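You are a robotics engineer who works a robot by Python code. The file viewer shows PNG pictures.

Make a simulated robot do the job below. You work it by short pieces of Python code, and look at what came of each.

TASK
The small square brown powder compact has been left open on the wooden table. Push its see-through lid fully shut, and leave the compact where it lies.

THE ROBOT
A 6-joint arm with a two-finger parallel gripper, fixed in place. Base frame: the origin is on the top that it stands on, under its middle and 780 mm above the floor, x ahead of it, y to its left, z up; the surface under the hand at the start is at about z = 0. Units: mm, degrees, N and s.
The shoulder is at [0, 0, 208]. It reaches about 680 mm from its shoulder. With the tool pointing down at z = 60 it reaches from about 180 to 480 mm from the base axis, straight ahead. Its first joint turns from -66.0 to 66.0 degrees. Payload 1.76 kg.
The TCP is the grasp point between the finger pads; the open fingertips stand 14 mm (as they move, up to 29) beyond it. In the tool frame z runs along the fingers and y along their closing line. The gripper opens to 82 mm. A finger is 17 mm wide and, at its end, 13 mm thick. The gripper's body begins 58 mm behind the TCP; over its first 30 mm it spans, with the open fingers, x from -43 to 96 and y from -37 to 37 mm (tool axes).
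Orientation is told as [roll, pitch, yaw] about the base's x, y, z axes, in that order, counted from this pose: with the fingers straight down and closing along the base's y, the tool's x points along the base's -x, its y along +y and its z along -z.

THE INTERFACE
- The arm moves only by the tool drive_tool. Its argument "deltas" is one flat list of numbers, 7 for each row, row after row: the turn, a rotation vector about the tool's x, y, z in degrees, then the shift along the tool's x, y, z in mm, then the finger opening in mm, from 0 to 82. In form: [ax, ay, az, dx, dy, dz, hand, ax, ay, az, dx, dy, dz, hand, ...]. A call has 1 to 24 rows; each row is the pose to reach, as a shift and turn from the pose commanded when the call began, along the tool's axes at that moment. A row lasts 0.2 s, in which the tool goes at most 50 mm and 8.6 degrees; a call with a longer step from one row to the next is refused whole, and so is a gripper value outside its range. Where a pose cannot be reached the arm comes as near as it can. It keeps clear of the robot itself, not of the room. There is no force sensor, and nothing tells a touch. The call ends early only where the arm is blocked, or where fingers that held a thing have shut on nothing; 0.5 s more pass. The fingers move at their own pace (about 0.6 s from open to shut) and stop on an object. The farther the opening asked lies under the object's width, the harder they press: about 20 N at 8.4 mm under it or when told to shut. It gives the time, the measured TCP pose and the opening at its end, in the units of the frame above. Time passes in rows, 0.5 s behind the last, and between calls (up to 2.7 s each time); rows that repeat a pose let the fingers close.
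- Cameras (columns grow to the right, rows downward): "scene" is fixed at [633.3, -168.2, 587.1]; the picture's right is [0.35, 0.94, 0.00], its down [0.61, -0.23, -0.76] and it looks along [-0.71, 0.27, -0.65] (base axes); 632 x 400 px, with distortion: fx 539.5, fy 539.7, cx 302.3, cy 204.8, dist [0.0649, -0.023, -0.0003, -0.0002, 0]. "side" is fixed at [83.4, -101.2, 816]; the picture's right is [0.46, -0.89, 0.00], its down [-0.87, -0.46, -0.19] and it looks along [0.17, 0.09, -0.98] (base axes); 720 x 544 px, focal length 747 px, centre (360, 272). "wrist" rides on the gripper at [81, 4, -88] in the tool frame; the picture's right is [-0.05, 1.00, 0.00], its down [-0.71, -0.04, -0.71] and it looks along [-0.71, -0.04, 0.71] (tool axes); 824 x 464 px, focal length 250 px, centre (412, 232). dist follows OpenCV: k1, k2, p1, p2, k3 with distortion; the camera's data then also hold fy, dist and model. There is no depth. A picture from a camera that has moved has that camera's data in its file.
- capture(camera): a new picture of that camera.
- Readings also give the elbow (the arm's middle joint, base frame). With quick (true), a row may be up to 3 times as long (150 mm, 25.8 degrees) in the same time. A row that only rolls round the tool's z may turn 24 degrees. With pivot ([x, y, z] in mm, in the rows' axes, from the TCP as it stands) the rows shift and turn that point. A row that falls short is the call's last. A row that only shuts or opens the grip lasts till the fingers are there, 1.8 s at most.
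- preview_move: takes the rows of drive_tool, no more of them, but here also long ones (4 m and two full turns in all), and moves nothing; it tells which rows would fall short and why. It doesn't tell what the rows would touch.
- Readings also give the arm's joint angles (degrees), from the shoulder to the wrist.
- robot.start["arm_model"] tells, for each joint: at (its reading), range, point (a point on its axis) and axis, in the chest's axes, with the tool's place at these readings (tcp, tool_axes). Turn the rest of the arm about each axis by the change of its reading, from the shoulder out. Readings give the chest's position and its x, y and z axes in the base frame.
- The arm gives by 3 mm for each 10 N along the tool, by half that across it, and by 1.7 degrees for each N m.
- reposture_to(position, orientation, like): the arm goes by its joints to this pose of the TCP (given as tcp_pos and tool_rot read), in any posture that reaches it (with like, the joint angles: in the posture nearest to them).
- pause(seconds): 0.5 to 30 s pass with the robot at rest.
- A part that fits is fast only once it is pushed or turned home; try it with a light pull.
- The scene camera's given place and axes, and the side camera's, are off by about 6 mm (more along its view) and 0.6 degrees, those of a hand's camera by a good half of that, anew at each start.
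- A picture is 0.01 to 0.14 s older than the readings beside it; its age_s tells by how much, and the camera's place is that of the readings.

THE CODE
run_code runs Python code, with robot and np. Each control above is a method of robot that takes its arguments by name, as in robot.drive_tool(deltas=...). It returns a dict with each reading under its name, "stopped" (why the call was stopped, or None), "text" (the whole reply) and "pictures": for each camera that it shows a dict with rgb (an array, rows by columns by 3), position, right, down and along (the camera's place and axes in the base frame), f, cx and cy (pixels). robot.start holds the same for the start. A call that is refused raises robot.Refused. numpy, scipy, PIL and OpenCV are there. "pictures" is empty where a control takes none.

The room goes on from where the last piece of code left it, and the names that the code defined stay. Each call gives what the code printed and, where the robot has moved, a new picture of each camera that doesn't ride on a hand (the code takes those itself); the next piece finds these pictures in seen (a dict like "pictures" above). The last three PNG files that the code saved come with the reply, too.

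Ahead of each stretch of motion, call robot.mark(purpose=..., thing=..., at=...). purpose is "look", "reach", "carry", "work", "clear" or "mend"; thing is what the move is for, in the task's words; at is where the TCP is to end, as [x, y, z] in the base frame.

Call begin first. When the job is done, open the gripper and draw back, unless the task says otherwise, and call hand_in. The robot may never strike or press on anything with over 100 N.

Request:
begin()

```text
The code runs in /workdir/runs/start0.
clock: 0.0
tcp_pos: [292.8, 49.5, 281.9]
tool_rot: [0.1, -0.1, 0.0]
gripper_width: 81.8
joint angles: [-9.7, 6.2, 0.0, 79.8, 0.0, 94.0, 9.7]
elbow: [49.2, 6.3, 433.1]
chest position: [-0.7, 0.0, 208.9]
chest axes: [[1.0, 0.0, 0.0], [0.0, 1.0, 0.0], [0.0, 0.0, 1.0]]
at 0 s; pictures: scene, side
```

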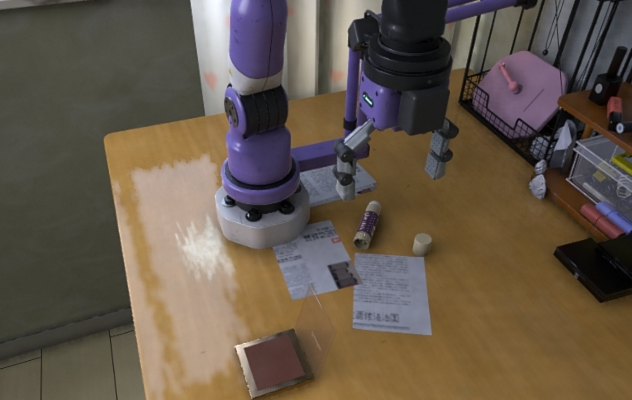

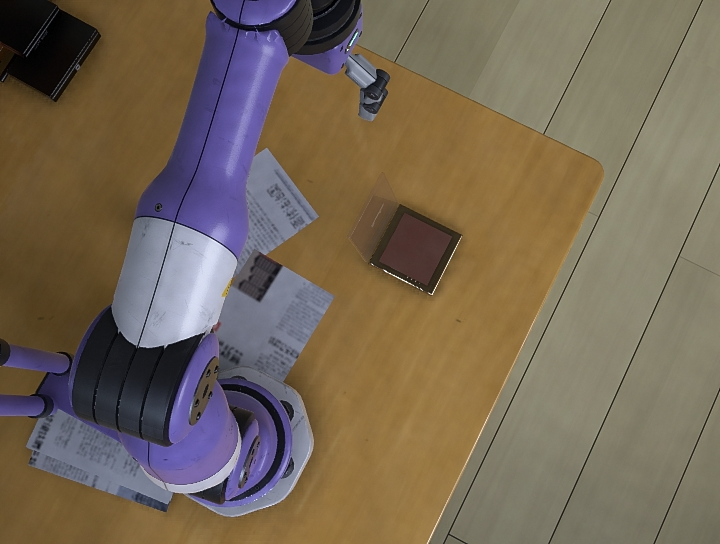

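```python
from PIL import Image
import cv2
print(robot.start.keys())
print(robot.start['arm_model'])
P=robot.start['pictures']
for k,v in P.items():
    print(k,{a:b for a,b in v.items() if a!='rgb'})
def crop(p,box,s,name):
    im=Image.fromarray(p['rgb']).crop(box)
    im=im.resize((im.width*s,im.height*s),Image.BICUBIC); im.save(name)
crop(P['scene'],(220,270,360,400),7,'a.png')
crop(P['side'],(335,160,475,305),7,'b.png')
r=robot.capture(camera='wrist')
W=r['pictures']['wrist']
print({a:b for a,b in W.items() if a!='rgb'})
Image.fromarray(W['rgb']).save('c.png')
```

```text
dict_keys(['stopped', 'text', 'clock', 'tcp_pos', 'tool_rot', 'gripper_width', 'joint angles', 'elbow', 'chest position', 'chest axes', 'pictures', 'arm_model'])
{'at': [-9.69, 6.19, 0.0, 79.76, 0.01, 94.03, 9.68], 'range': [[-64.0, 64.0], [-84.0, 118.0], [0.0, 0.0], [2.0, 147.0], [-84.0, 84.0], [-115.0, 115.0], [-172.0, 172.0]], 'point': [[0.0, 0.0, -108.0], [0.0, 0.0, 0.0], [7.4, 1.3, 68.7], [48.8, 8.3, 226.4], [241.7, 41.3, 265.1], [292.5, 49.9, 268.7], [292.5, 49.9, 207.7]], 'axis': [[0.0, 0.0, -1.0], [-0.1683, 0.9857, 0.0], [0.0, 0.0, 0.0], [-0.1683, 0.9857, 0.0], [0.0696, 0.0119, -0.9975], [-0.1681, 0.9858, 0.0], [0.0003, 0.0001, -1.0]], 'slides': [False, False, False, False, False, False, False], 'tcp': [292.5, 49.9, 74.3], 'tool_axes': [[-1.0, 0.0, -0.0003], [0.0, 1.0, 0.0001], [0.0003, 0.0001, -1.0]]}
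scene {'position': array([ 633.3, -168.2,  587.1]), 'right': array([0.3518, 0.9361, 0.    ]), 'down': array([ 0.606 , -0.2277, -0.7621]), 'along': array([-0.7134,  0.2681, -0.6474]), 'f': 539.5, 'cx': 302.3, 'cy': 204.8, 'fy': 539.7, 'dist': array([ 0.0649, -0.023 , -0.0003, -0.0002,  0.    ]), 'model': 'radial', 'age_s': 0.098}
wrist {'position': array([213.3,  54.3, 369.2]), 'right': array([ 5.310e-02,  9.986e-01, -3.000e-04]), 'down': array([ 0.7065, -0.0374,  0.7067]), 'along': array([ 0.7057, -0.0377, -0.7075]), 'f': 250.1, 'cx': 412.0, 'cy': 232.0, 'age_s': 0.048}
side {'position': array([  83.4, -101.2,  816. ]), 'right': array([ 0.4639, -0.8859,  0.    ]), 'down': array([-0.8691, -0.4552, -0.1934]), 'along': array([ 0.1714,  0.0897, -0.9811]), 'f': 747.3, 'cx': 360.0, 'cy': 272.0, 'age_s': 0.051}
{'position': array([213.3,  54.3, 369.2]), 'right': array([ 5.310e-02,  9.986e-01, -3.000e-04]), 'down': array([ 0.7065, -0.0373,  0.7067]), 'along': array([ 0.7057, -0.0377, -0.7075]), 'f': 250.1, 'cx': 412.0, 'cy': 232.0, 'age_s': 0.047}
at 3 s; pictures: a.png, b.png, c.png
```

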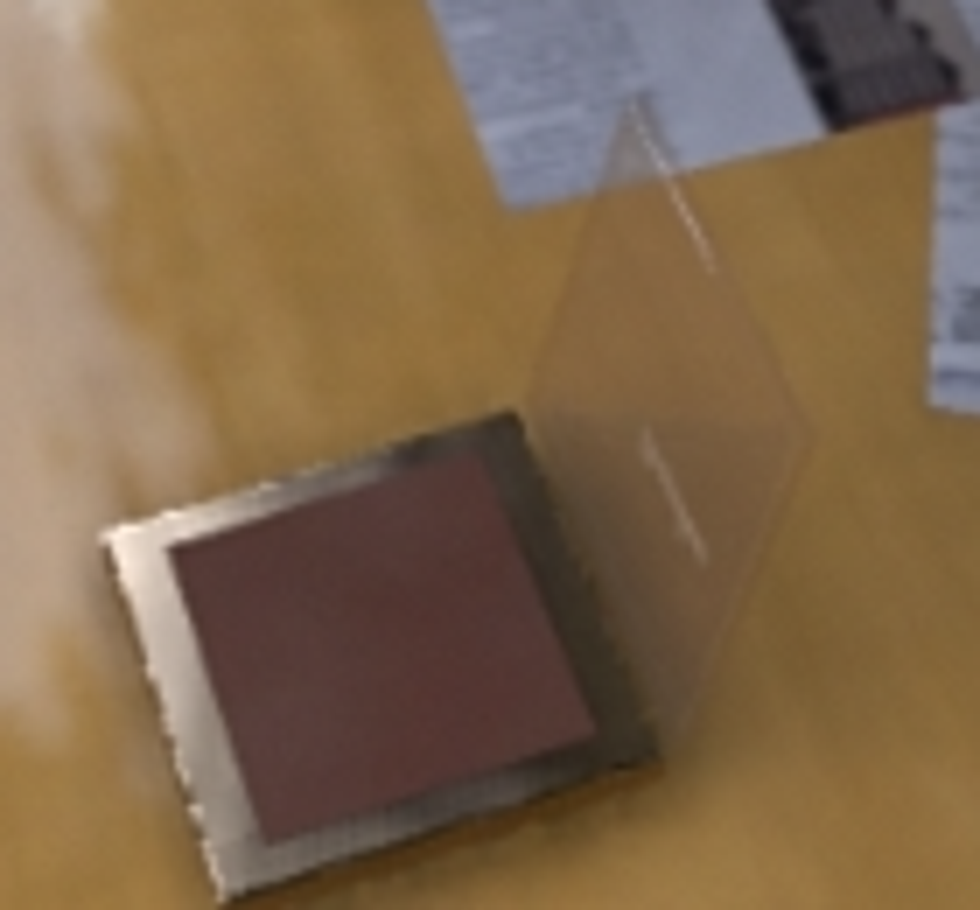

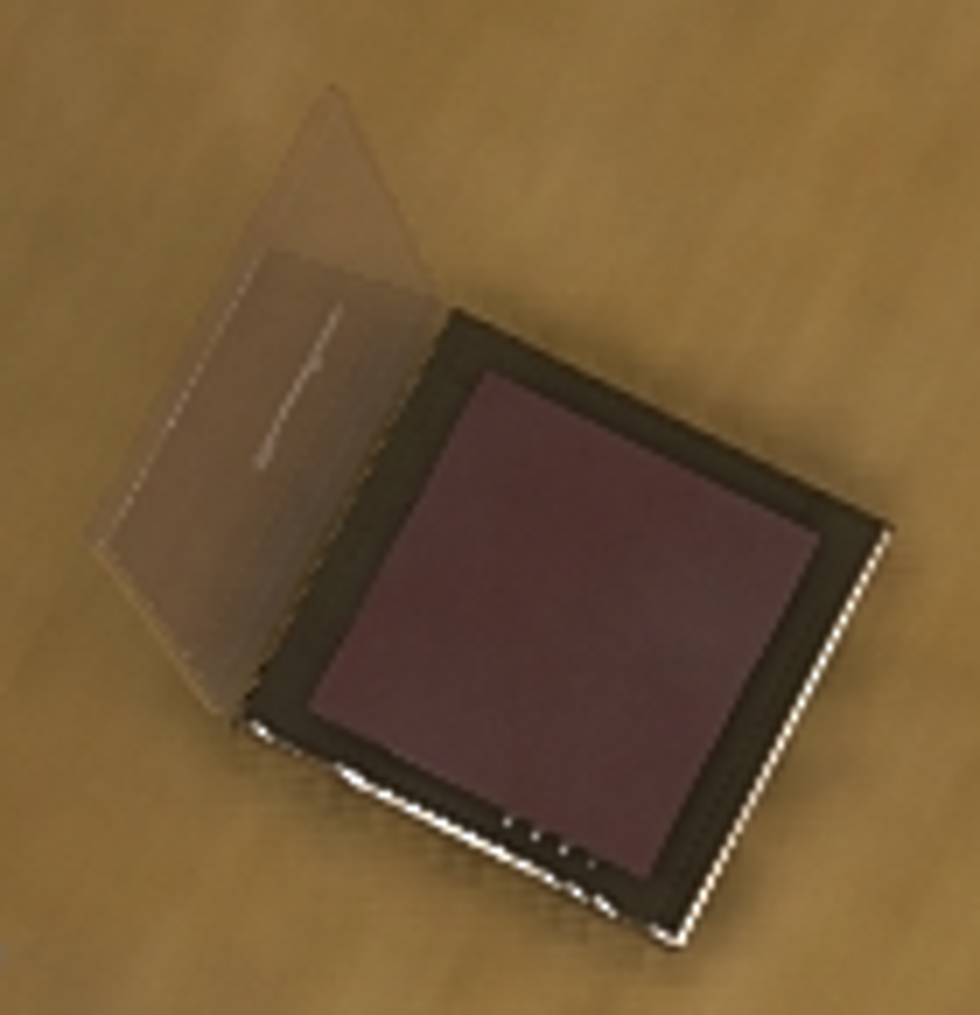

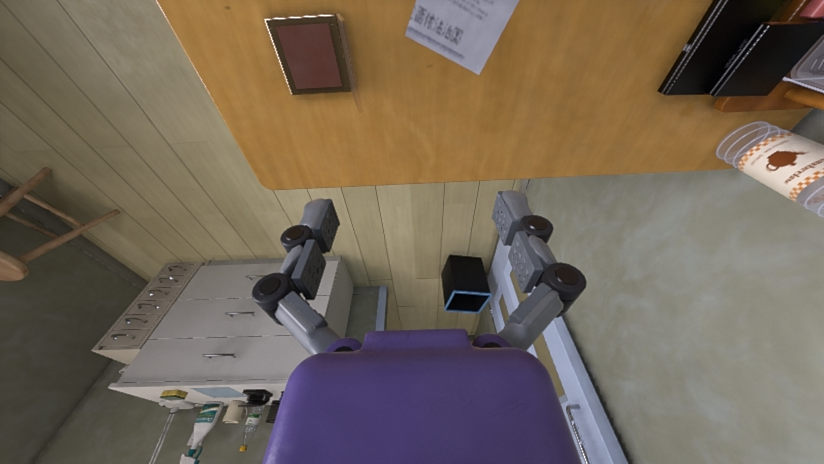

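```python
crop(W,(250,0,380,125),8,'c.png')
def ray(c,u,v):
    if 'dist' in c:
        K=np.array([[c['f'],0,c['cx']],[0,c['fy'],c['cy']],[0,0,1]])
        x,y=cv2.undistortPoints(np.array([[[u,v]]],float),K,np.array(c['dist']))[0,0]
    else:
        x,y=(u-c['cx'])/c['f'],(v-c['cy'])/c['f']
    d=c['along']+x*c['right']+y*c['down']
    return np.array(c['position'],float),d/np.linalg.norm(d)
def proj(c,p):
    q=np.array(p,float)-c['position']
    x,y,z=q@c['right'],q@c['down'],q@c['along']
    x/=z;y/=z
    if 'dist' in c:
        k1,k2,p1,p2,k3=c['dist'];r2=x*x+y*y
        s=1+k1*r2+k2*r2*r2
        x,y=x*s+2*p1*x*y+p2*(r2+2*x*x),y*s+p1*(r2+2*y*y)+2*p2*x*y
    return np.array([c['cx']+c['f']*x,c['cy']+c.get('fy',c['f'])*y])
def tri(rs):
    A=np.zeros((3,3));b=np.zeros(3)
    for o,d in rs:
        M=np.eye(3)-np.outer(d,d);A+=M;b+=M@o
    p=np.linalg.solve(A,b)
    return p,[np.linalg.norm(np.cross(p-o,d)) for o,d in rs]
def onz(r,z):
    o,d=r;return o+d*(z-o[2])/d[2]
sc=lambda x,y:(220+x/7-.5,270+y/7-.5)
sd=lambda x,y:(335+x/7-.5,160+y/7-.5)
pts={'hn':((518,410),(243,718)),'hf':((662,762),(457,308)),'fn':((103,537),(680,940)),'ff':((225,900),(892,526)),
'ln':((637,92),(92,545)),'lf':((810,428),(333,85)),
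'p_hn':((477,453),(311,708)),'p_hf':((596,733),(490,372)),'p_fn':((168,549),(646,877)),'p_ff':((270,843),(820,540))}
np.set_printoptions(precision=1,suppress=True)
for k,(a,b) in pts.items():
    r1=ray(P['scene'],*sc(*a));r2=ray(P['side'],*sd(*b))
    print(k,*tri([r1,r2]),onz(r1,8),onz(r2,8))
```

```text
hn [235.9 -31.7  25.9] [np.float64(0.9766427401812577), np.float64(0.9766427401813079)] [223.4 -26.4   8. ] [239.2 -31.2   8. ]
hf [310.  -32.   24.5] [np.float64(0.03233911111376832), np.float64(0.03233911111373469)] [300.5 -28.    8. ] [314.7 -30.5   8. ]
fn [ 235.9 -107.9   26.3] [np.float64(0.13275711672393534), np.float64(0.13275711672393128)] [ 222.9 -105.8    8. ] [ 239.4 -108.2    8. ]
ff [ 309.4 -107.6   26.9] [np.float64(0.4257507270407352), np.float64(0.42575072704071615)] [ 298.5 -105.1    8. ] [ 314.7 -108.2    8. ]
ln [233.8  -8.2  99.9] [np.float64(0.567613021882737), np.float64(0.5676130218827172)] [158.5  22.6   8. ] [253.    3.1   8. ]
lf [309.   -8.1 102. ] [np.float64(0.046885998584559156), np.float64(0.046885998584555624)] [246.2  22.9   8. ] [338.7   4.3   8. ]
p_hn [242.1 -41.   25.8] [np.float64(0.2669492117377796), np.float64(0.26694921173779607)] [229.7 -36.7   8. ] [245.6 -39.9   8. ]
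p_hf [302.5 -41.2  26.9] [np.float64(0.2631222926265927), np.float64(0.2631222926265858)] [291.3 -36.6   8. ] [307.7 -40.    8. ]
p_fn [242.3 -98.4  26.4] [np.float64(0.5960744885170701), np.float64(0.5960744885170634)] [229.5 -95.5   8. ] [245.9 -99.    8. ]
p_ff [302.3 -98.3  26.8] [np.float64(0.7934483841918023), np.float64(0.7934483841917986)] [291.3 -95.1   8. ] [307.4 -99.    8. ]
at 3 s; pictures: c.png
```

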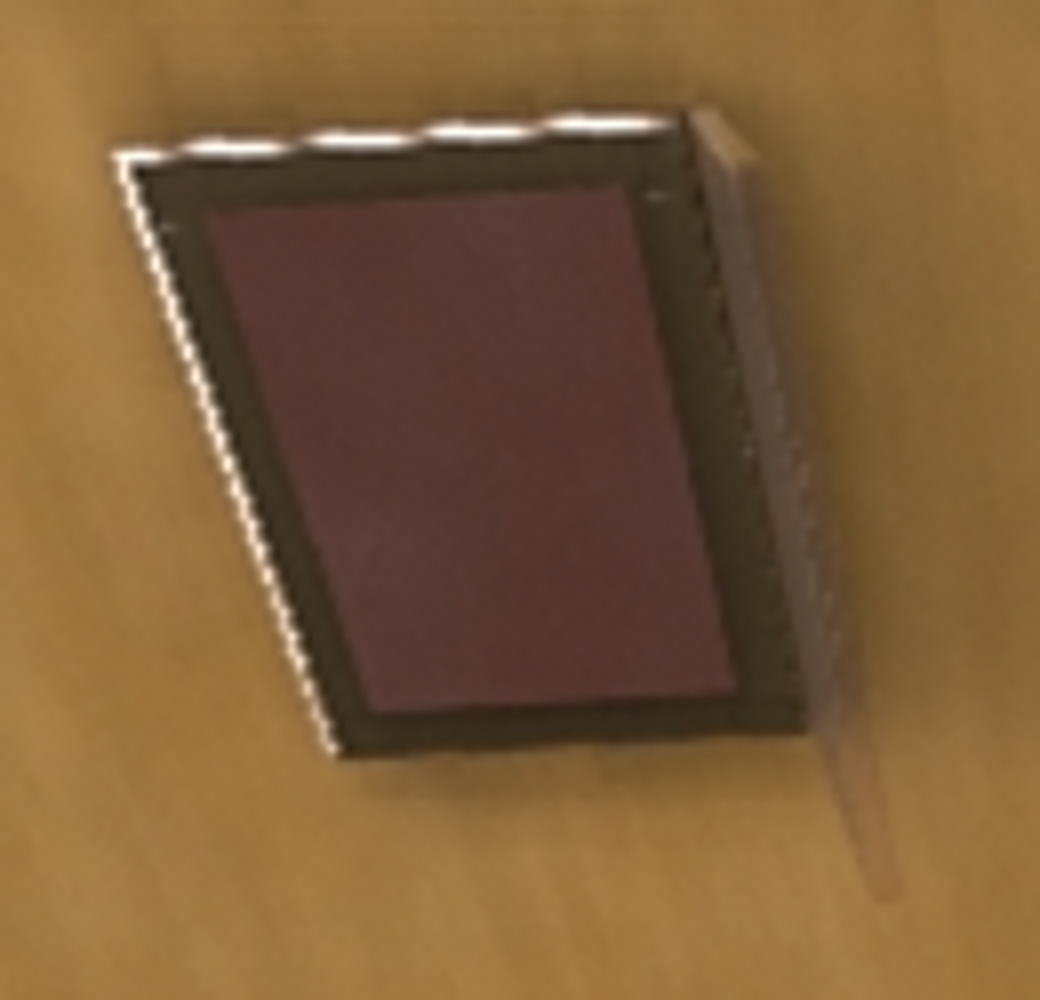

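```python
wr=lambda x,y:(250+x/8-.5,0+y/8-.5)
wp={'hn':(690,112),'hf':(812,730),'fn':(113,153),'ff':(337,757),'ln':(745,160),'lf':(888,903),'p_hn':(626,186),'p_hf':(737,689),'p_fn':(207,212),'p_ff':(370,712)}
for k,(a,b) in pts.items():
    r1=ray(P['scene'],*sc(*a));r2=ray(P['side'],*sd(*b));r3=ray(W,*wr(*wp[k]))
    print(k,tri([r1,r3])[0],np.array(tri([r1,r3])[1]),tri([r2,r3])[0],np.array(tri([r2,r3])[1]),tri([r1,r2,r3])[0])
crop(P['scene'],(260,190,450,345),6,'a.png')
crop(P['side'],(210,135,350,390),5,'b.png')
crop(W,(390,0,530,90),8,'c.png')
```

```text
hn [231.9 -28.3  19.2] [1. 1.] [235.5 -30.4  12.3] [3. 3.] [234.1 -29.8  21.7]
hf [306.3 -29.4  17.1] [1. 1.] [311.5 -30.6   9.7] [2.6 2.6] [308.3 -30.2  19.7]
fn [ 231.8 -106.3   19.5] [1. 1.] [ 235.  -107.3   17.5] [2.7 2.7] [ 234.  -106.7   22.1]
ff [ 305.6 -105.5   19.1] [1. 1.] [ 310.6 -108.    12.6] [2.7 2.7] [ 307.7 -106.3   21.5]
ln [231.7  -5.7  96.4] [1.1 1.1] [234.2  -6.9  89.7] [1.7 1.7] [232.9  -6.7  97.4]
lf [305.9  -5.4  96.6] [1. 1.] [311.4  -6.4  87.8] [2. 2.] [307.6  -6.3  98.3]
p_hn [238.8 -38.7  20.1] [1. 1.] [241.7 -39.8  16.2] [2.3 2.3] [240.6 -39.5  22.3]
p_hf [299.2 -38.8  20.5] [0.8 0.8] [303.7 -40.3  13.4] [2.4 2.4] [301.  -39.7  22.6]
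p_fn [238.5 -96.3  19.8] [1. 1.] [241.8 -98.2  15.4] [2.6 2.6] [240.5 -97.1  22. ]
p_ff [299.3 -96.4  21.1] [0.5 0.5] [303.2 -98.9  15.2] [2.1 2.1] [300.9 -97.3  22.7]
at 3 s; pictures: a.png, b.png, c.png
```

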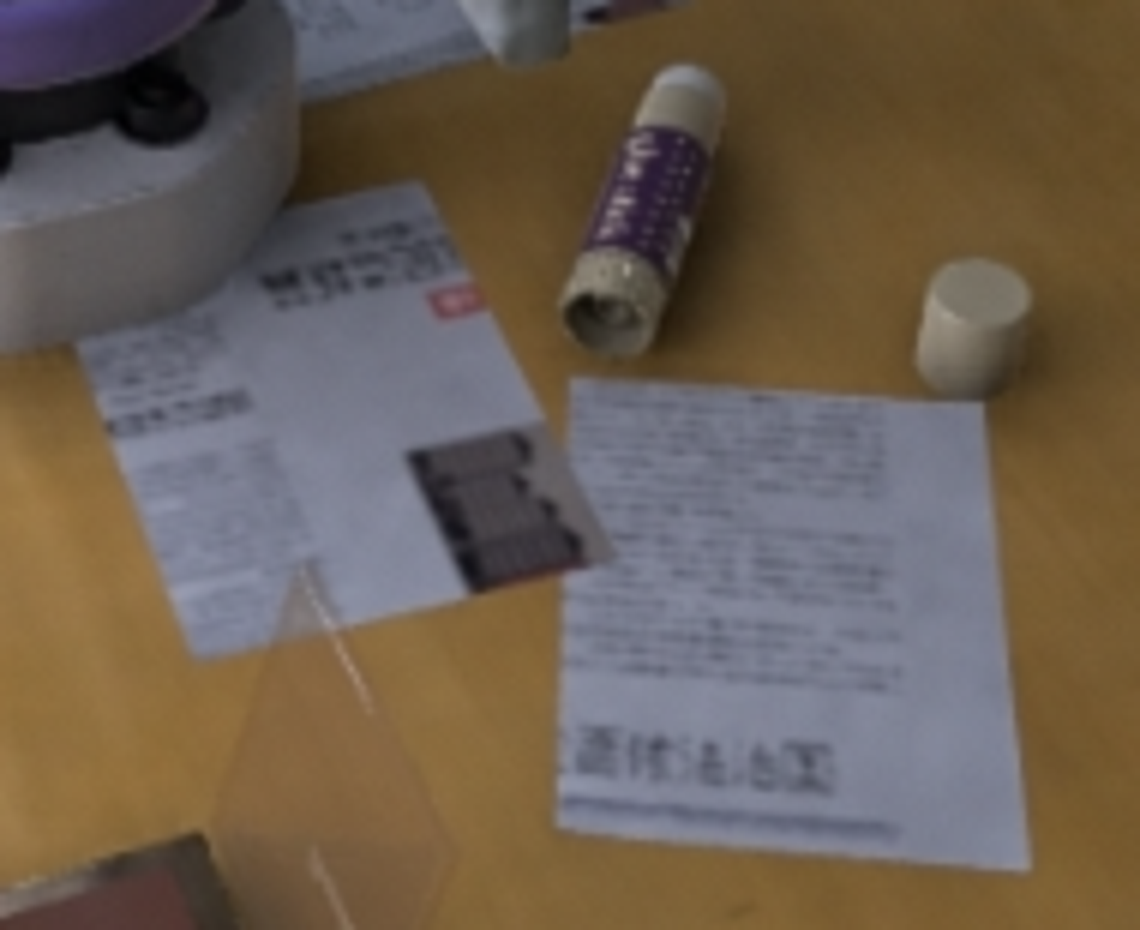

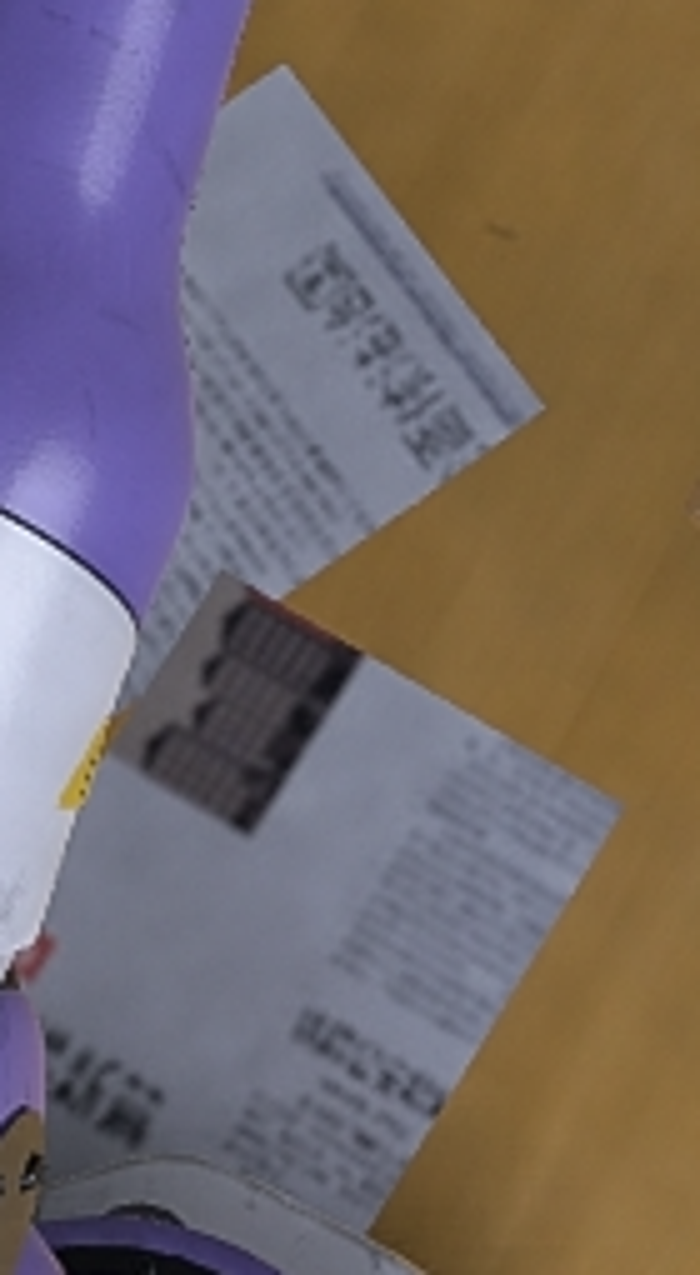

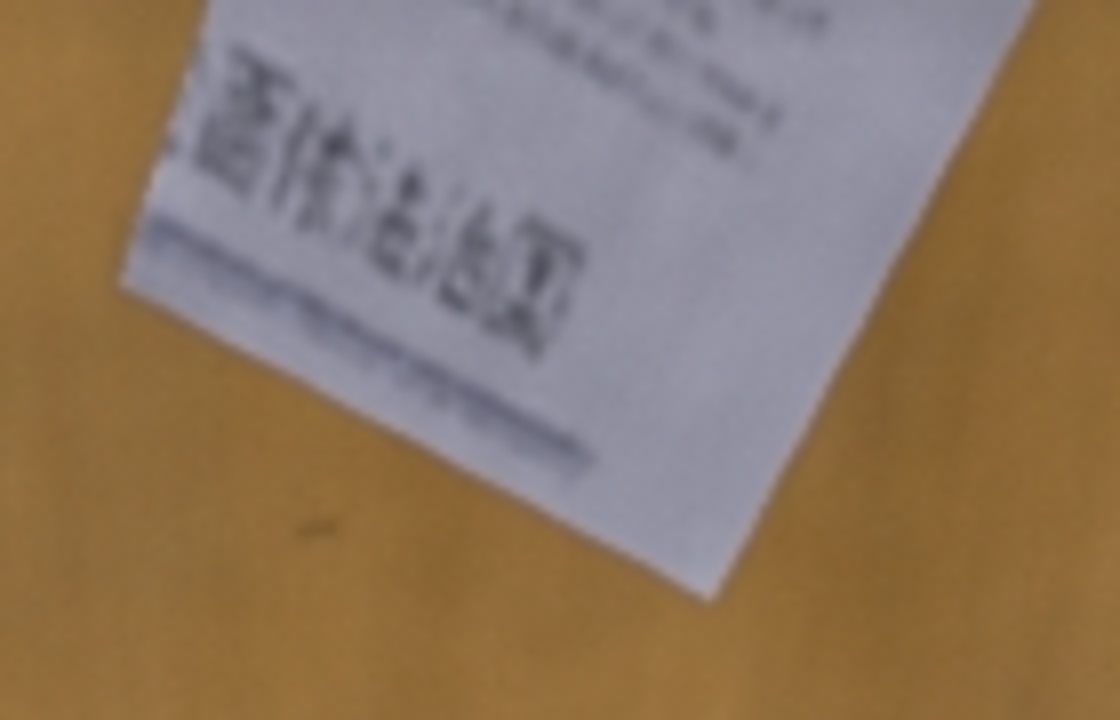

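```python
from scipy.optimize import least_squares
from scipy.spatial.transform import Rotation as R
sc2=lambda x,y:(260+x/6-.5,190+y/6-.5)
sd2=lambda x,y:(210+x/5-.5,135+y/5-.5)
wr2=lambda x,y:(390+x/8-.5,y/8-.5)
obs={}
for k,(a,b) in pts.items():
    obs[k]={'scene':sc(*a),'side':sd(*b),'w0':wr(*wp[k])}
obs['T1']={'scene':sc2(556,826),'side':sd2(545,407),'w0':wr2(118,285)}
obs['T2']={'scene':sc2(1031,870),'side':sd2(286,63),'w0':wr2(711,602)}
obs['T3']={'scene':sc2(196,660),'side':sd2(623,805)}
obs['T4']={'scene':sc2(472,595),'side':sd2(365,653)}
obs['T5']={'scene':sc2(405,452),'side':sd2(249,838)}
obs['T6']={'scene':sc2(740,911),'side':sd2(500,232),'w0':wr2(316,529)}
cams={'scene':P['scene'],'side':P['side'],'w0':W}
for k in obs:
    if k[0]=='T':
        print(k,tri([ray(cams[c],*uv) for c,uv in obs[k].items() if c!='w0'])[0], tri([ray(cams[c],*uv) for c,uv in obs[k].items()])[0])
def adj(c,x):
    d={k:v for k,v in c.items()}
    Rm=R.from_rotvec(np.radians(x[3:6])).as_matrix()
    d['position']=c['position']+x[:3]
    for k in('right','down','along'): d[k]=Rm@c[k]
    return d
names=list(obs);cn=list(cams)
x0=np.concatenate([np.zeros(18)]+[tri([ray(cams[c],*uv) for c,uv in obs[k].items()])[0] for k in names])
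def res(x):
    r=[]
    cs={c:adj(cams[c],x[6*i:6*i+6]) for i,c in enumerate(cn)}
    for i,c in enumerate(cn):
        s=.55 if c=='w0' else 1
        r+=list(x[6*i:6*i+3]/(4*s))+list(x[6*i+3:6*i+6]/(.4*s))
    for j,k in enumerate(names):
        p=x[18+3*j:21+3*j]
        for c,uv in obs[k].items(): r+=list((proj(cs[c],p)-uv)/(.35 if k[0] in 'Tp' else .8))
        if k[0]=='T': r.append((p[2]-.3)/.5)
    return np.array(r)
s=least_squares(res,x0)
print(s.cost,s.x[:18].reshape(3,6))
for j,k in enumerate(names): print(k,s.x[18+3*j:21+3*j])
CX={c:s.x[6*i:6*i+6] for i,c in enumerate(cn)}
crop(P['scene'],(320,100,470,210),7,'a.png')
crop(P['side'],(320,30,410,130),9,'b.png')
crop(W,(240,170,600,360),3,'c.png')
```

```text
T1 [257.   41.3  20.3] [255.8  42.3  18.3]
T2 [300.8 130.9  18.7] [299.5 131.4  16.8]
T3 [186.8 -15.3  19.1] [186.8 -15.3  19.1]
T4 [190.5  50.5  18.3] [190.5  50.5  18.3]
T5 [143.2  53.4  17.5] [143.2  53.4  17.5]
T6 [288.4  69.4  17.9] [287.   70.3  15.7]
14.89891161542517 [[ 5.3 -1.4 -0.3 -0.2 -0.3 -0.1]
 [-1.5  1.8 -1.  -0.1  0.3 -0.3]
 [-1.1 -0.1 -1.3  0.2  0.   0.1]]
hn [232.4 -29.9   6.2]
hf [308.6 -30.5   5.1]
fn [ 232.3 -108.5    8.1]
ff [ 307.7 -108.1    7.8]
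ln [231.6  -6.4  84.5]
lf [308.1  -6.1  86.1]
p_hn [239.2 -39.9   7.3]
p_hf [301.1 -40.1   8.2]
p_fn [239.  -98.8   7.9]
p_ff [300.8 -98.9   8.8]
T1 [254.9  44.2   0.9]
T2 [300.  135.6   0.3]
T3 [182.9 -13.4   0.5]
T4 [187.   53.7   0.2]
T5 [138.8  56.6   0.1]
T6 [287.   72.7  -0. ]
at 3 s; pictures: a.png, b.png, c.png
```

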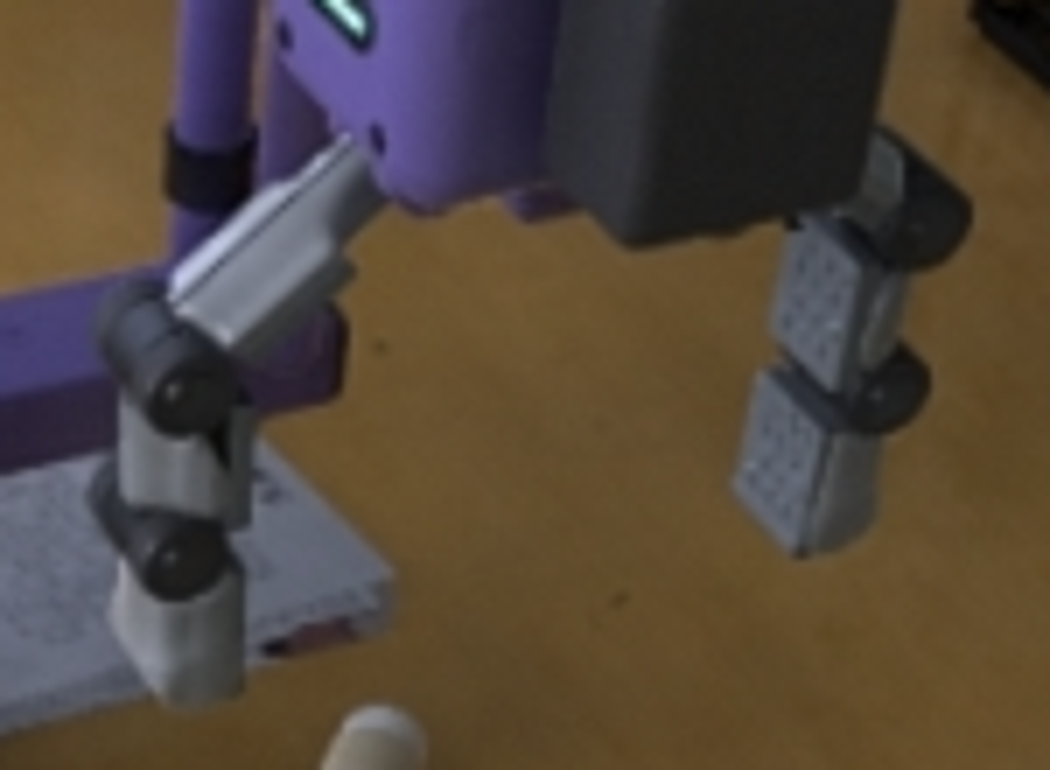

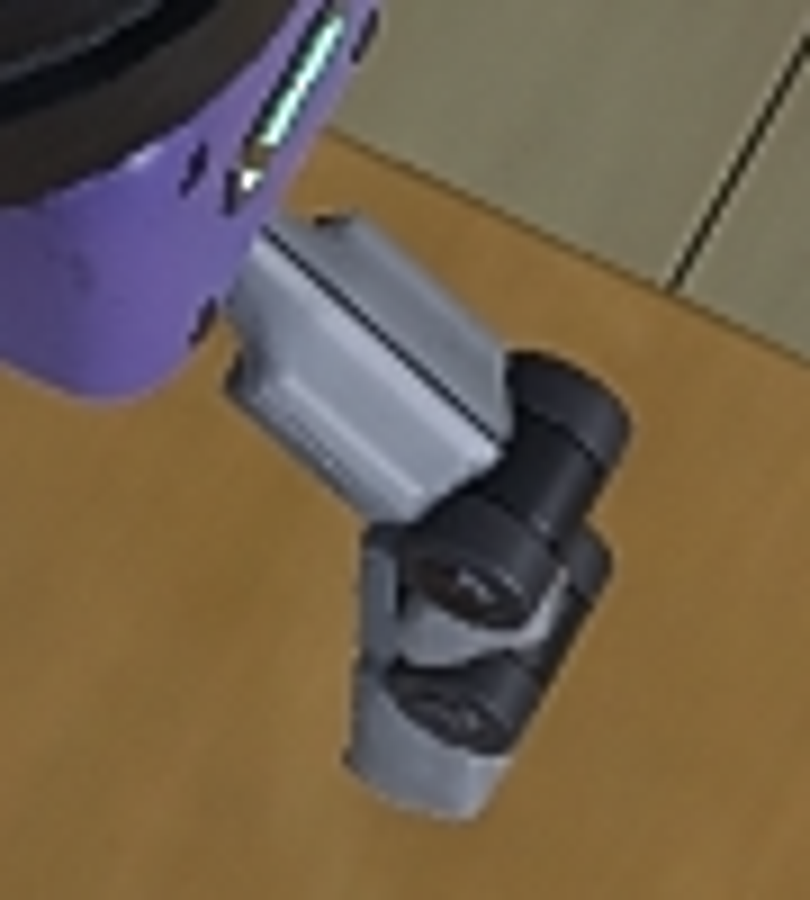

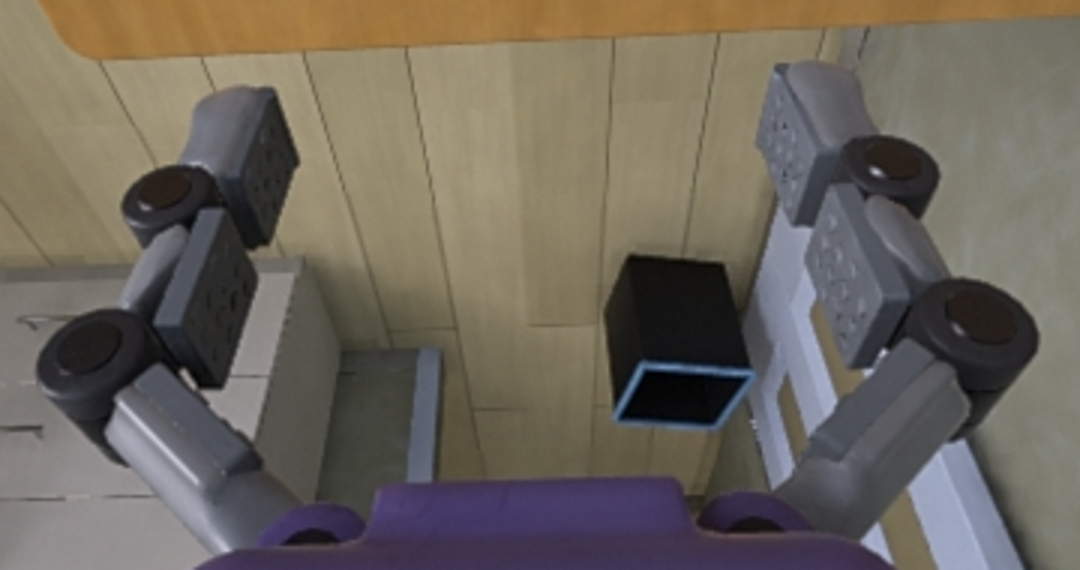

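```python
sc3=lambda x,y:(320+x/7-.5,100+y/7-.5)
sd3=lambda x,y:(320+x/9-.5,30+y/9-.5)
wr3=lambda x,y:(240+x/3-.5,170+y/3-.5)
t=np.array(robot.start['tcp_pos'])
known=[('scene',sc3(733,490),t+[-8.5,40.9,-14]),('scene',sc3(797,555),t+[8.5,40.9,-14]),
('side',sd3(345,762),t+[-8.5,-40.9,-14]),
('w0',wr3(779,65),t+[-8.5,40.9,-14]),('w0',wr3(756,143),t+[8.5,40.9,-14]),('w0',wr3(272,88),t+[-8.5,-40.9,-14]),('w0',wr3(299,160),t+[8.5,-40.9,-14])]
for c,uv,p in known: print(c,np.array(uv),proj(cams[c],p),proj(adj(cams[c],CX[c]),p))
def res2(x,zs):
    r=[]
    cs={c:adj(cams[c],x[6*i:6*i+6]) for i,c in enumerate(cn)}
    for i,c in enumerate(cn):
        s=.55 if c=='w0' else 1
        d=x[6*i:6*i+3]
        r+=[d@cams[c]['right']/(3.5*s),d@cams[c]['down']/(3.5*s),d@cams[c]['along']/(8*s)]+list(x[6*i+3:6*i+6]/(.4*s))
    for j,k in enumerate(names):
        p=x[18+3*j:21+3*j]
        for c,uv in obs[k].items(): r+=list((proj(cs[c],p)-uv)/(.35 if k[0] in 'Tp' else .8))
        if k[0]=='T': r.append((p[2]-.3-x[-1])/.5)
    r.append(x[-1]/zs)
    for c,uv,p in known: r+=list((proj(cs[c],p)-uv)/(2 if c=='w0' else 1.5))
    return np.array(r)
for zs in (.5,20):
    s=least_squares(res2,np.append(x0,0),args=(zs,))
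    print(zs,s.cost,s.x[:18].reshape(3,6),s.x[-1])
    for j,k in enumerate(names[:10]): print(k,s.x[18+3*j:21+3*j])

R0=np.diag([-1.,1,-1])
def toolR(rpy): return R.from_euler('xyz',rpy,degrees=True).as_matrix()@R0
cmd=np.array(robot.start['tcp_pos'],float)
def rows_for(path,hand):
    out=[]
    for i,p in enumerate(path):
        d=R0.T@(np.array(p)-cmd)
        out+=[0,0,0,*map(float,d),float(hand[i] if hasattr(hand,'__len__') else hand)]
    return out
def line(a,b,n):
    u=np.arange(1,n+1)/n; u=u*u*(3-2*u)
    return [np.array(a)+(np.array(b)-np.array(a))*k for k in u]
print(robot.preview_move(deltas=rows_for([[270,24,104],[270,-20,104],[270,-70,85],[270,-88,36]],0))['text'])
```

```text
scene [424.2 169.5] [425.3 176.8] [423.9 169.9]
scene [433.4 178.8] [434.6 187. ] [433.1 180. ]
side [357.8 114.2] [354.8 119.7] [357.6 114.2]
w0 [499.2 191.2] [494.8 184.7] [494.3 188.2]
w0 [491.5 217.2] [489.  211.7] [488.5 214.9]
w0 [330.2 198.8] [327.3 192.1] [326.6 195.6]
w0 [339.2 222.8] [336.4 217.8] [335.8 221. ]
0.5 17.316121399034262 [[ 5.3 -1.1 -1.1 -0.3 -0.2 -0.1]
 [-1.1  2.6 -1.8 -0.2  0.4 -0.3]
 [-1.9 -1.7 -2.3  0.2 -0.1  0.1]] 0.007412643473685335
hn [232.  -31.    6.3]
hf [308.  -31.6   5. ]
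fn [ 231.8 -109.4    8. ]
ff [ 307.1 -109.1    7.6]
ln [231.2  -7.4  84.4]
lf [307.5  -7.1  85.9]
p_hn [238.7 -40.9   7.3]
p_hf [300.5 -41.2   8. ]
p_fn [238.5 -99.7   7.8]
p_ff [300.2 -99.9   8.7]
20 17.311899513136655 [[ 5.1 -1.  -1.3 -0.3 -0.2 -0.1]
 [-1.   2.7 -2.1 -0.2  0.4 -0.3]
 [-1.9 -1.7 -2.3  0.2 -0.1  0.1]] 0.28461710841533094
hn [232.  -30.9   6.5]
hf [308.  -31.5   5.3]
fn [ 231.8 -109.3    8.3]
ff [ 307.1 -109.     7.9]
ln [231.2  -7.3  84.6]
lf [307.5  -7.1  86.1]
p_hn [238.7 -40.8   7.6]
p_hf [300.5 -41.1   8.3]
p_fn [238.5 -99.6   8.1]
p_ff [300.2 -99.8   8.9]
every row is in reach
at 6 s; pictures: scene, side
```

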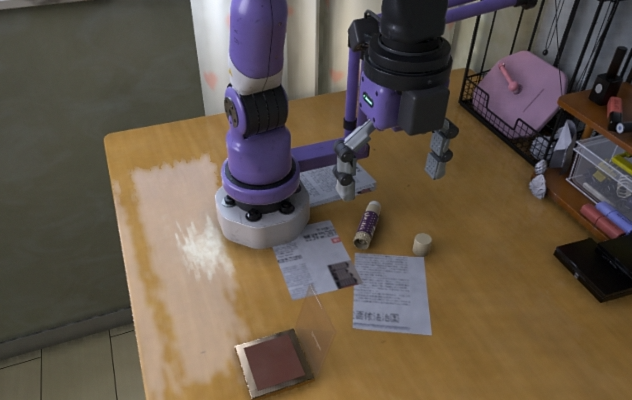

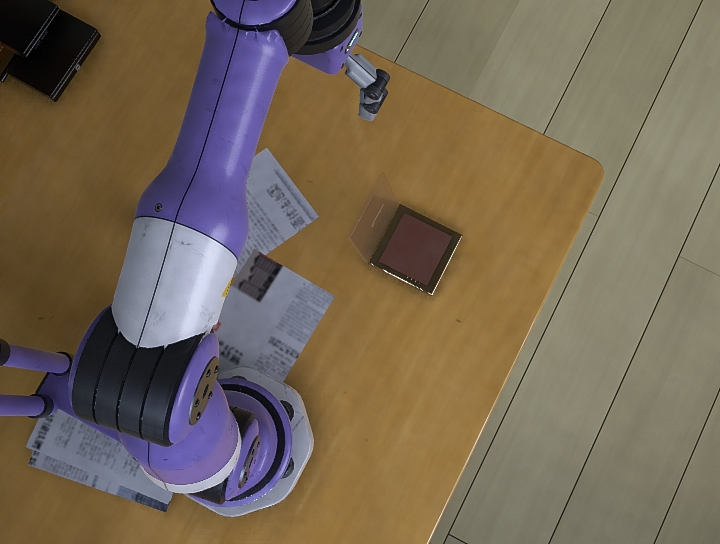

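```python
s=least_squares(res2,np.append(x0,0),args=(.5,))
CX={c:s.x[6*i:6*i+6] for i,c in enumerate(cn)}
goal=np.array([270,22,102.])
robot.mark(purpose='reach',thing='see-through lid of the powder compact',at=goal.tolist())
r=robot.drive_tool(deltas=rows_for(line(cmd,goal,9),0))
cmd=goal.copy()
print(r['text'])
r=robot.capture(camera='wrist');W1=r['pictures']['wrist'];t1=np.array(r['tcp_pos']) if 'tcp_pos' in r else None
print(t1)
crop(W1,(0,0,824,464),2,'c.png')
```

```text
clock: 8.3
tcp_pos: [269.4, 20.7, 102.6]
tool_rot: [0.2, 0.1, 0.1]
gripper_width: 0.2
joint angles: [-4.2, 8.7, 0.0, 119.3, -0.3, 52.1, 4.5]
elbow: [59.4, 4.8, 433.4]
joints allow a turn about the tool's z of: [160.0, -170.0]
chest position: [-0.7, 0.0, 208.9]
chest axes: [[1.0, 0.0, 0.0], [0.0, 1.0, 0.0], [0.0, 0.0, 1.0]]
None
at 9 s; pictures: scene, side, c.png
```

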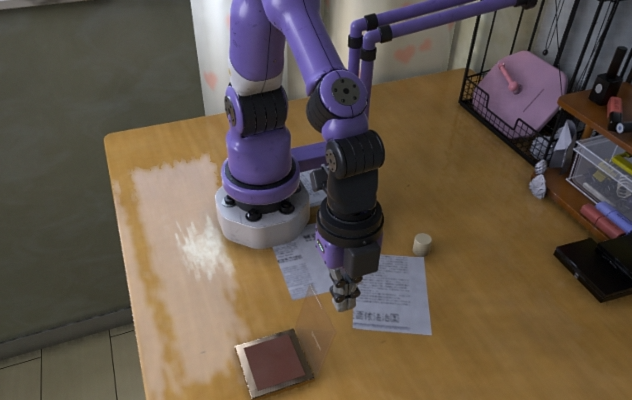

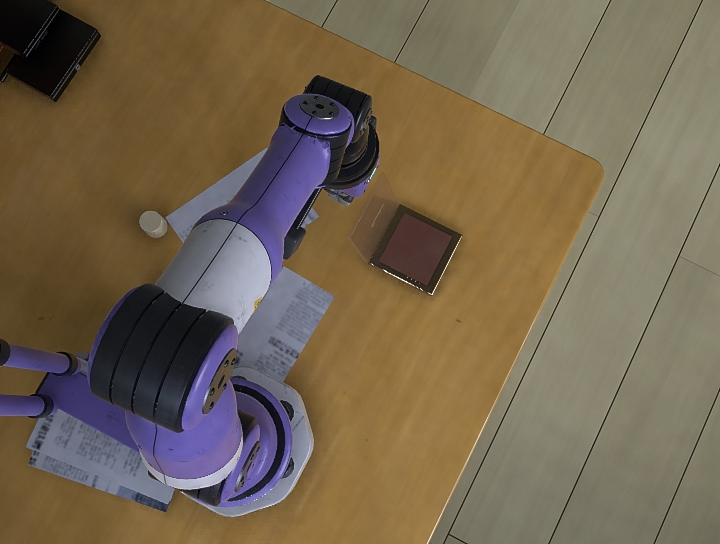

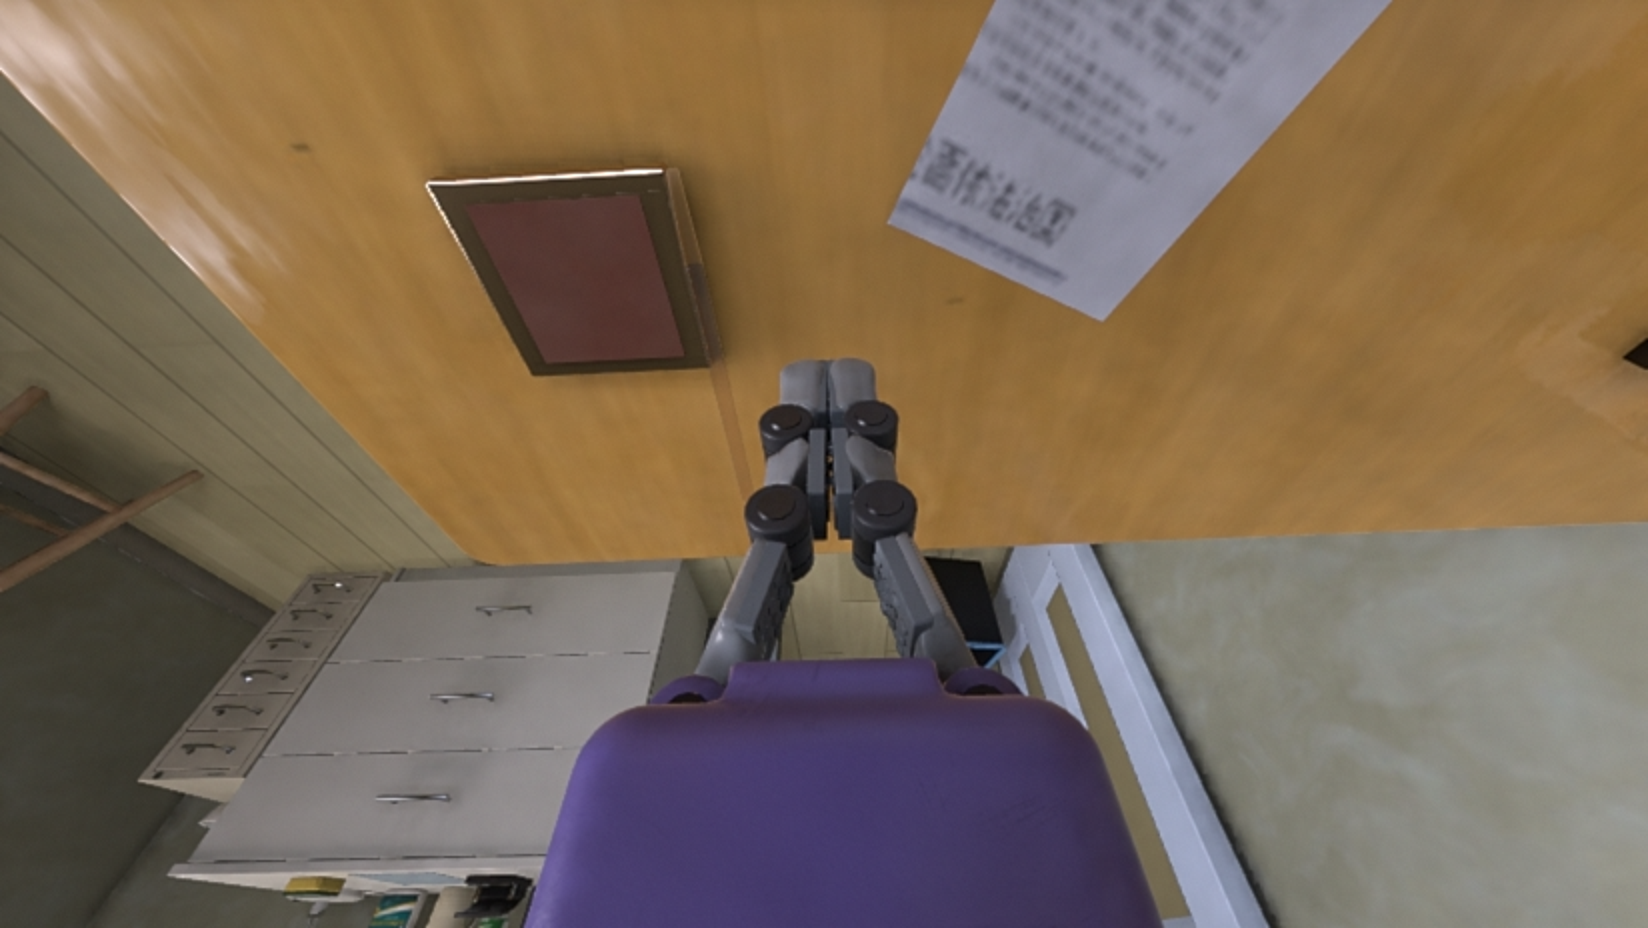

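```python
crop(W1,(200,70,460,290),5,'c.png')
crop(seen['scene'],(290,260,380,380),9,'a.png')
Wa=adj(W1,CX['w0']);Sa=adj(cams['scene'],CX['scene'])
t1=np.array([269.4,20.7,102.6])
for j,k in enumerate(names): print(k,(proj(Wa,s.x[18+3*j:21+3*j])+.5-[200,70])*5)
for L in (24,26,28,29):
    print(L,(proj(Wa,t1+[-8.5,0,-L])+.5-[200,70])*5,(proj(Sa,t1+[8.5,0,-L])+.5-[290,260])*9)
```

```text
hn [640.1  65.7]
hf [766.8 561.7]
fn [ 39.3 105.7]
ff [317.7 587.9]
ln [699.  302.2]
lf [855.8 911.4]
p_hn [578.9 130.3]
p_hf [697.  536.4]
p_fn [143.  156.4]
p_ff [349.2 554.4]
T1 [1207.4  201.1]
T2 [1749.8  452.9]
T3 [ 671.2 -498.2]
T4 [1316.4 -489.7]
T5 [ 1410.5 -1388.9]
T6 [1378.6  398.5]
24 [1055.2  551.1] [516.8 436.3]
26 [1055.1  540.3] [516.1 446.1]
28 [1055.1  529.8] [515.3 455.7]
29 [1055.   524.7] [515.  460.6]
at 9 s; pictures: c.png, a.png
```

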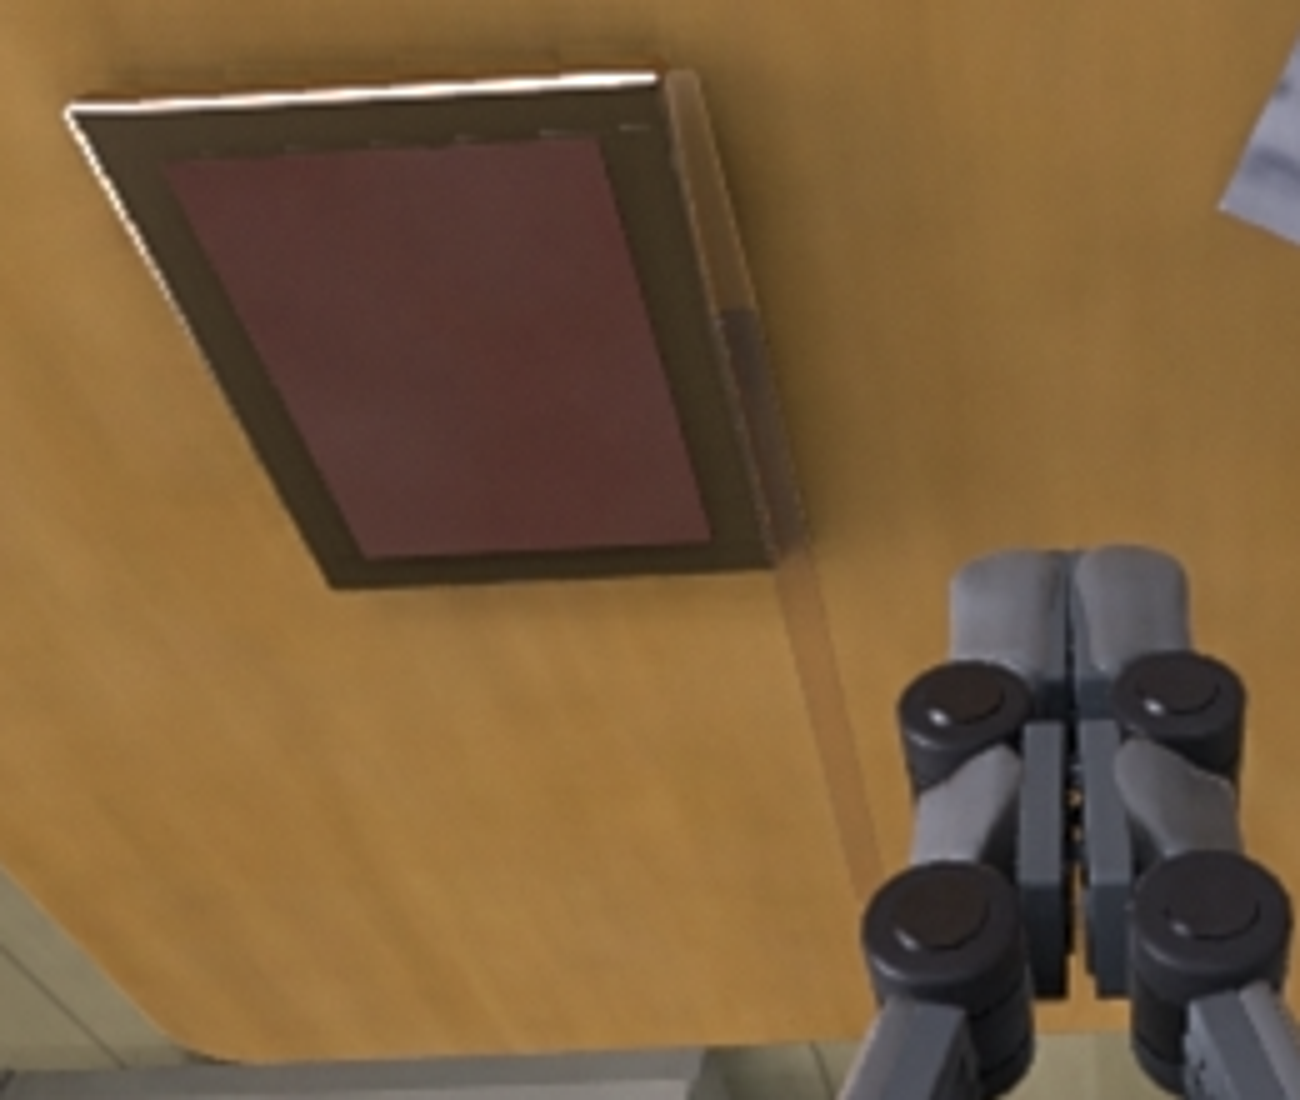

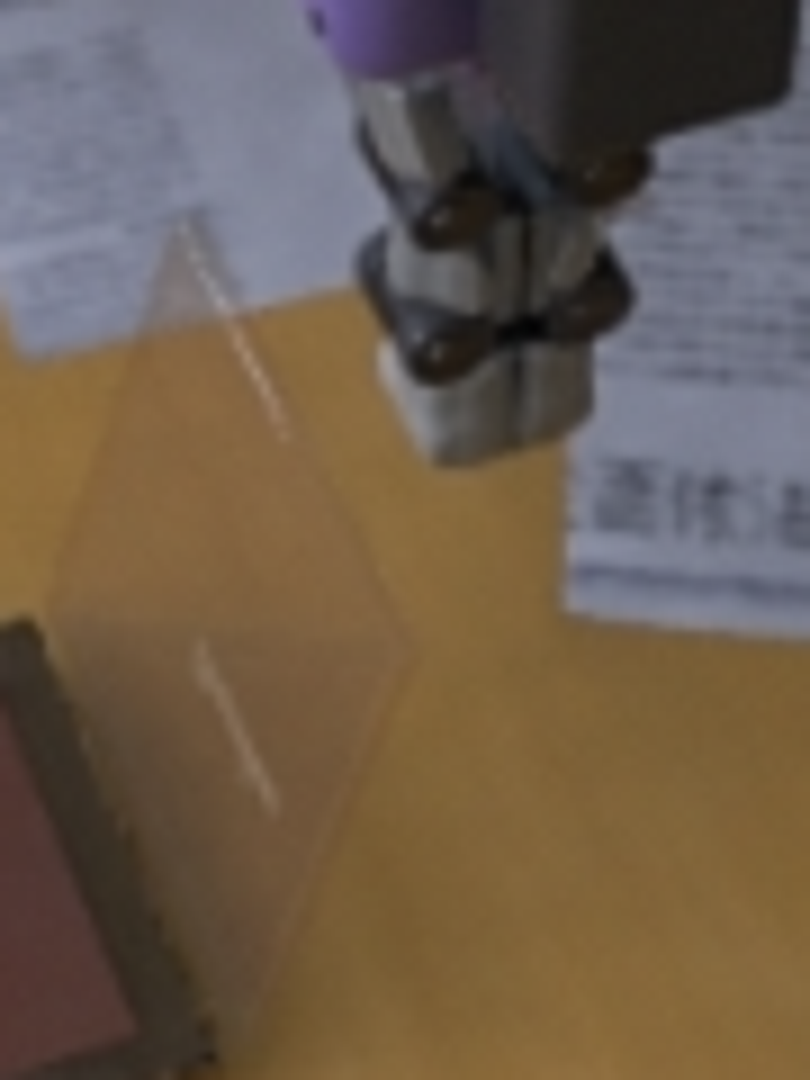

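```python
w1=lambda x,y:(200+x/5-.5,70+y/5-.5)
for k,uv in {'hn':(662,74),'hf':(775,568),'fn':(65,106),'ff':(331,590),'ln':(737,310),'p_hn':(598,137),'p_hf':(711,539),'p_fn':(164,163),'p_ff':(364,557),'T1':(1219,208)}.items(): obs[k]['w1']=w1(*uv)
obs['T2']['w1']=(1104/2-.5,321/2-.5);obs['T6']['w1']=(955/2-.5,301/2-.5)
cams['w1']=W1
def res3(x):
    r=[]
    cs={c:adj(cams[c],x[6*i:6*i+6]) for i,c in enumerate(cn)};cs['w1']=adj(W1,x[12:18])
    for i,c in enumerate(cn):
        s=.55 if c=='w0' else 1
        d=x[6*i:6*i+3]
        r+=[d@cams[c]['right']/(3.5*s),d@cams[c]['down']/(3.5*s),d@cams[c]['along']/(8*s)]+list(x[6*i+3:6*i+6]/(.4*s))
    for j,k in enumerate(names):
        p=x[18+3*j:21+3*j]
        for c,uv in obs[k].items(): r+=list((proj(cs[c],p)-uv)/(.4 if k[0] in 'Tp' else .9))
        if k[0]=='T': r.append((p[2]-.3)/.5)
    for c,uv,p in known: r+=list((proj(cs[c],p)-uv)/(2 if c=='w0' else 1.5))
    L=x[-1]
    r+=list((proj(cs['w1'],t1+[-8.5,0,-L])-w1(1069,549))/1)
    r+=list((proj(cs['scene'],t1+[8.5,0,-L])-[290+519/9-.5,260+450/9-.5])/1)
    return np.array(r)
s=least_squares(res3,np.append(x0,27))
print(s.cost,s.x[:18].reshape(3,6),s.x[-1])
CX={c:s.x[6*i:6*i+6] for i,c in enumerate(cn)}
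PT={k:s.x[18+3*j:21+3*j] for j,k in enumerate(names)}
for k in PT: print(k,PT[k])
```

```text
30.614069411314134 [[ 4.4 -2.5 -1.9  0.  -0.3 -0.1]
 [-1.3  1.1 -3.5  0.1  0.3 -0.3]
 [-3.1 -3.7 -2.5  0.8 -0.3  0.1]] 25.452310657085995
hn [232.7 -28.8   5.6]
hf [308.6 -30.    5.3]
fn [ 232.2 -107.3    5.7]
ff [ 307.6 -107.2    6.6]
ln [231.5  -5.6  83.7]
lf [307.8  -5.8  85.7]
p_hn [239.4 -38.9   6.6]
p_hf [301.  -39.2   7.5]
p_fn [239.2 -97.6   6.6]
p_ff [300.7 -97.9   7.7]
T1 [255.2  44.8   0.9]
T2 [300.1 136.4   0.4]
T3 [183.2 -12.5   0.3]
T4 [187.4  54.4   0.2]
T5 [139.3  57.4   0.1]
T6 [287.2  73.2   0.1]
at 9 s; pictures: none, as the robot has not moved
```

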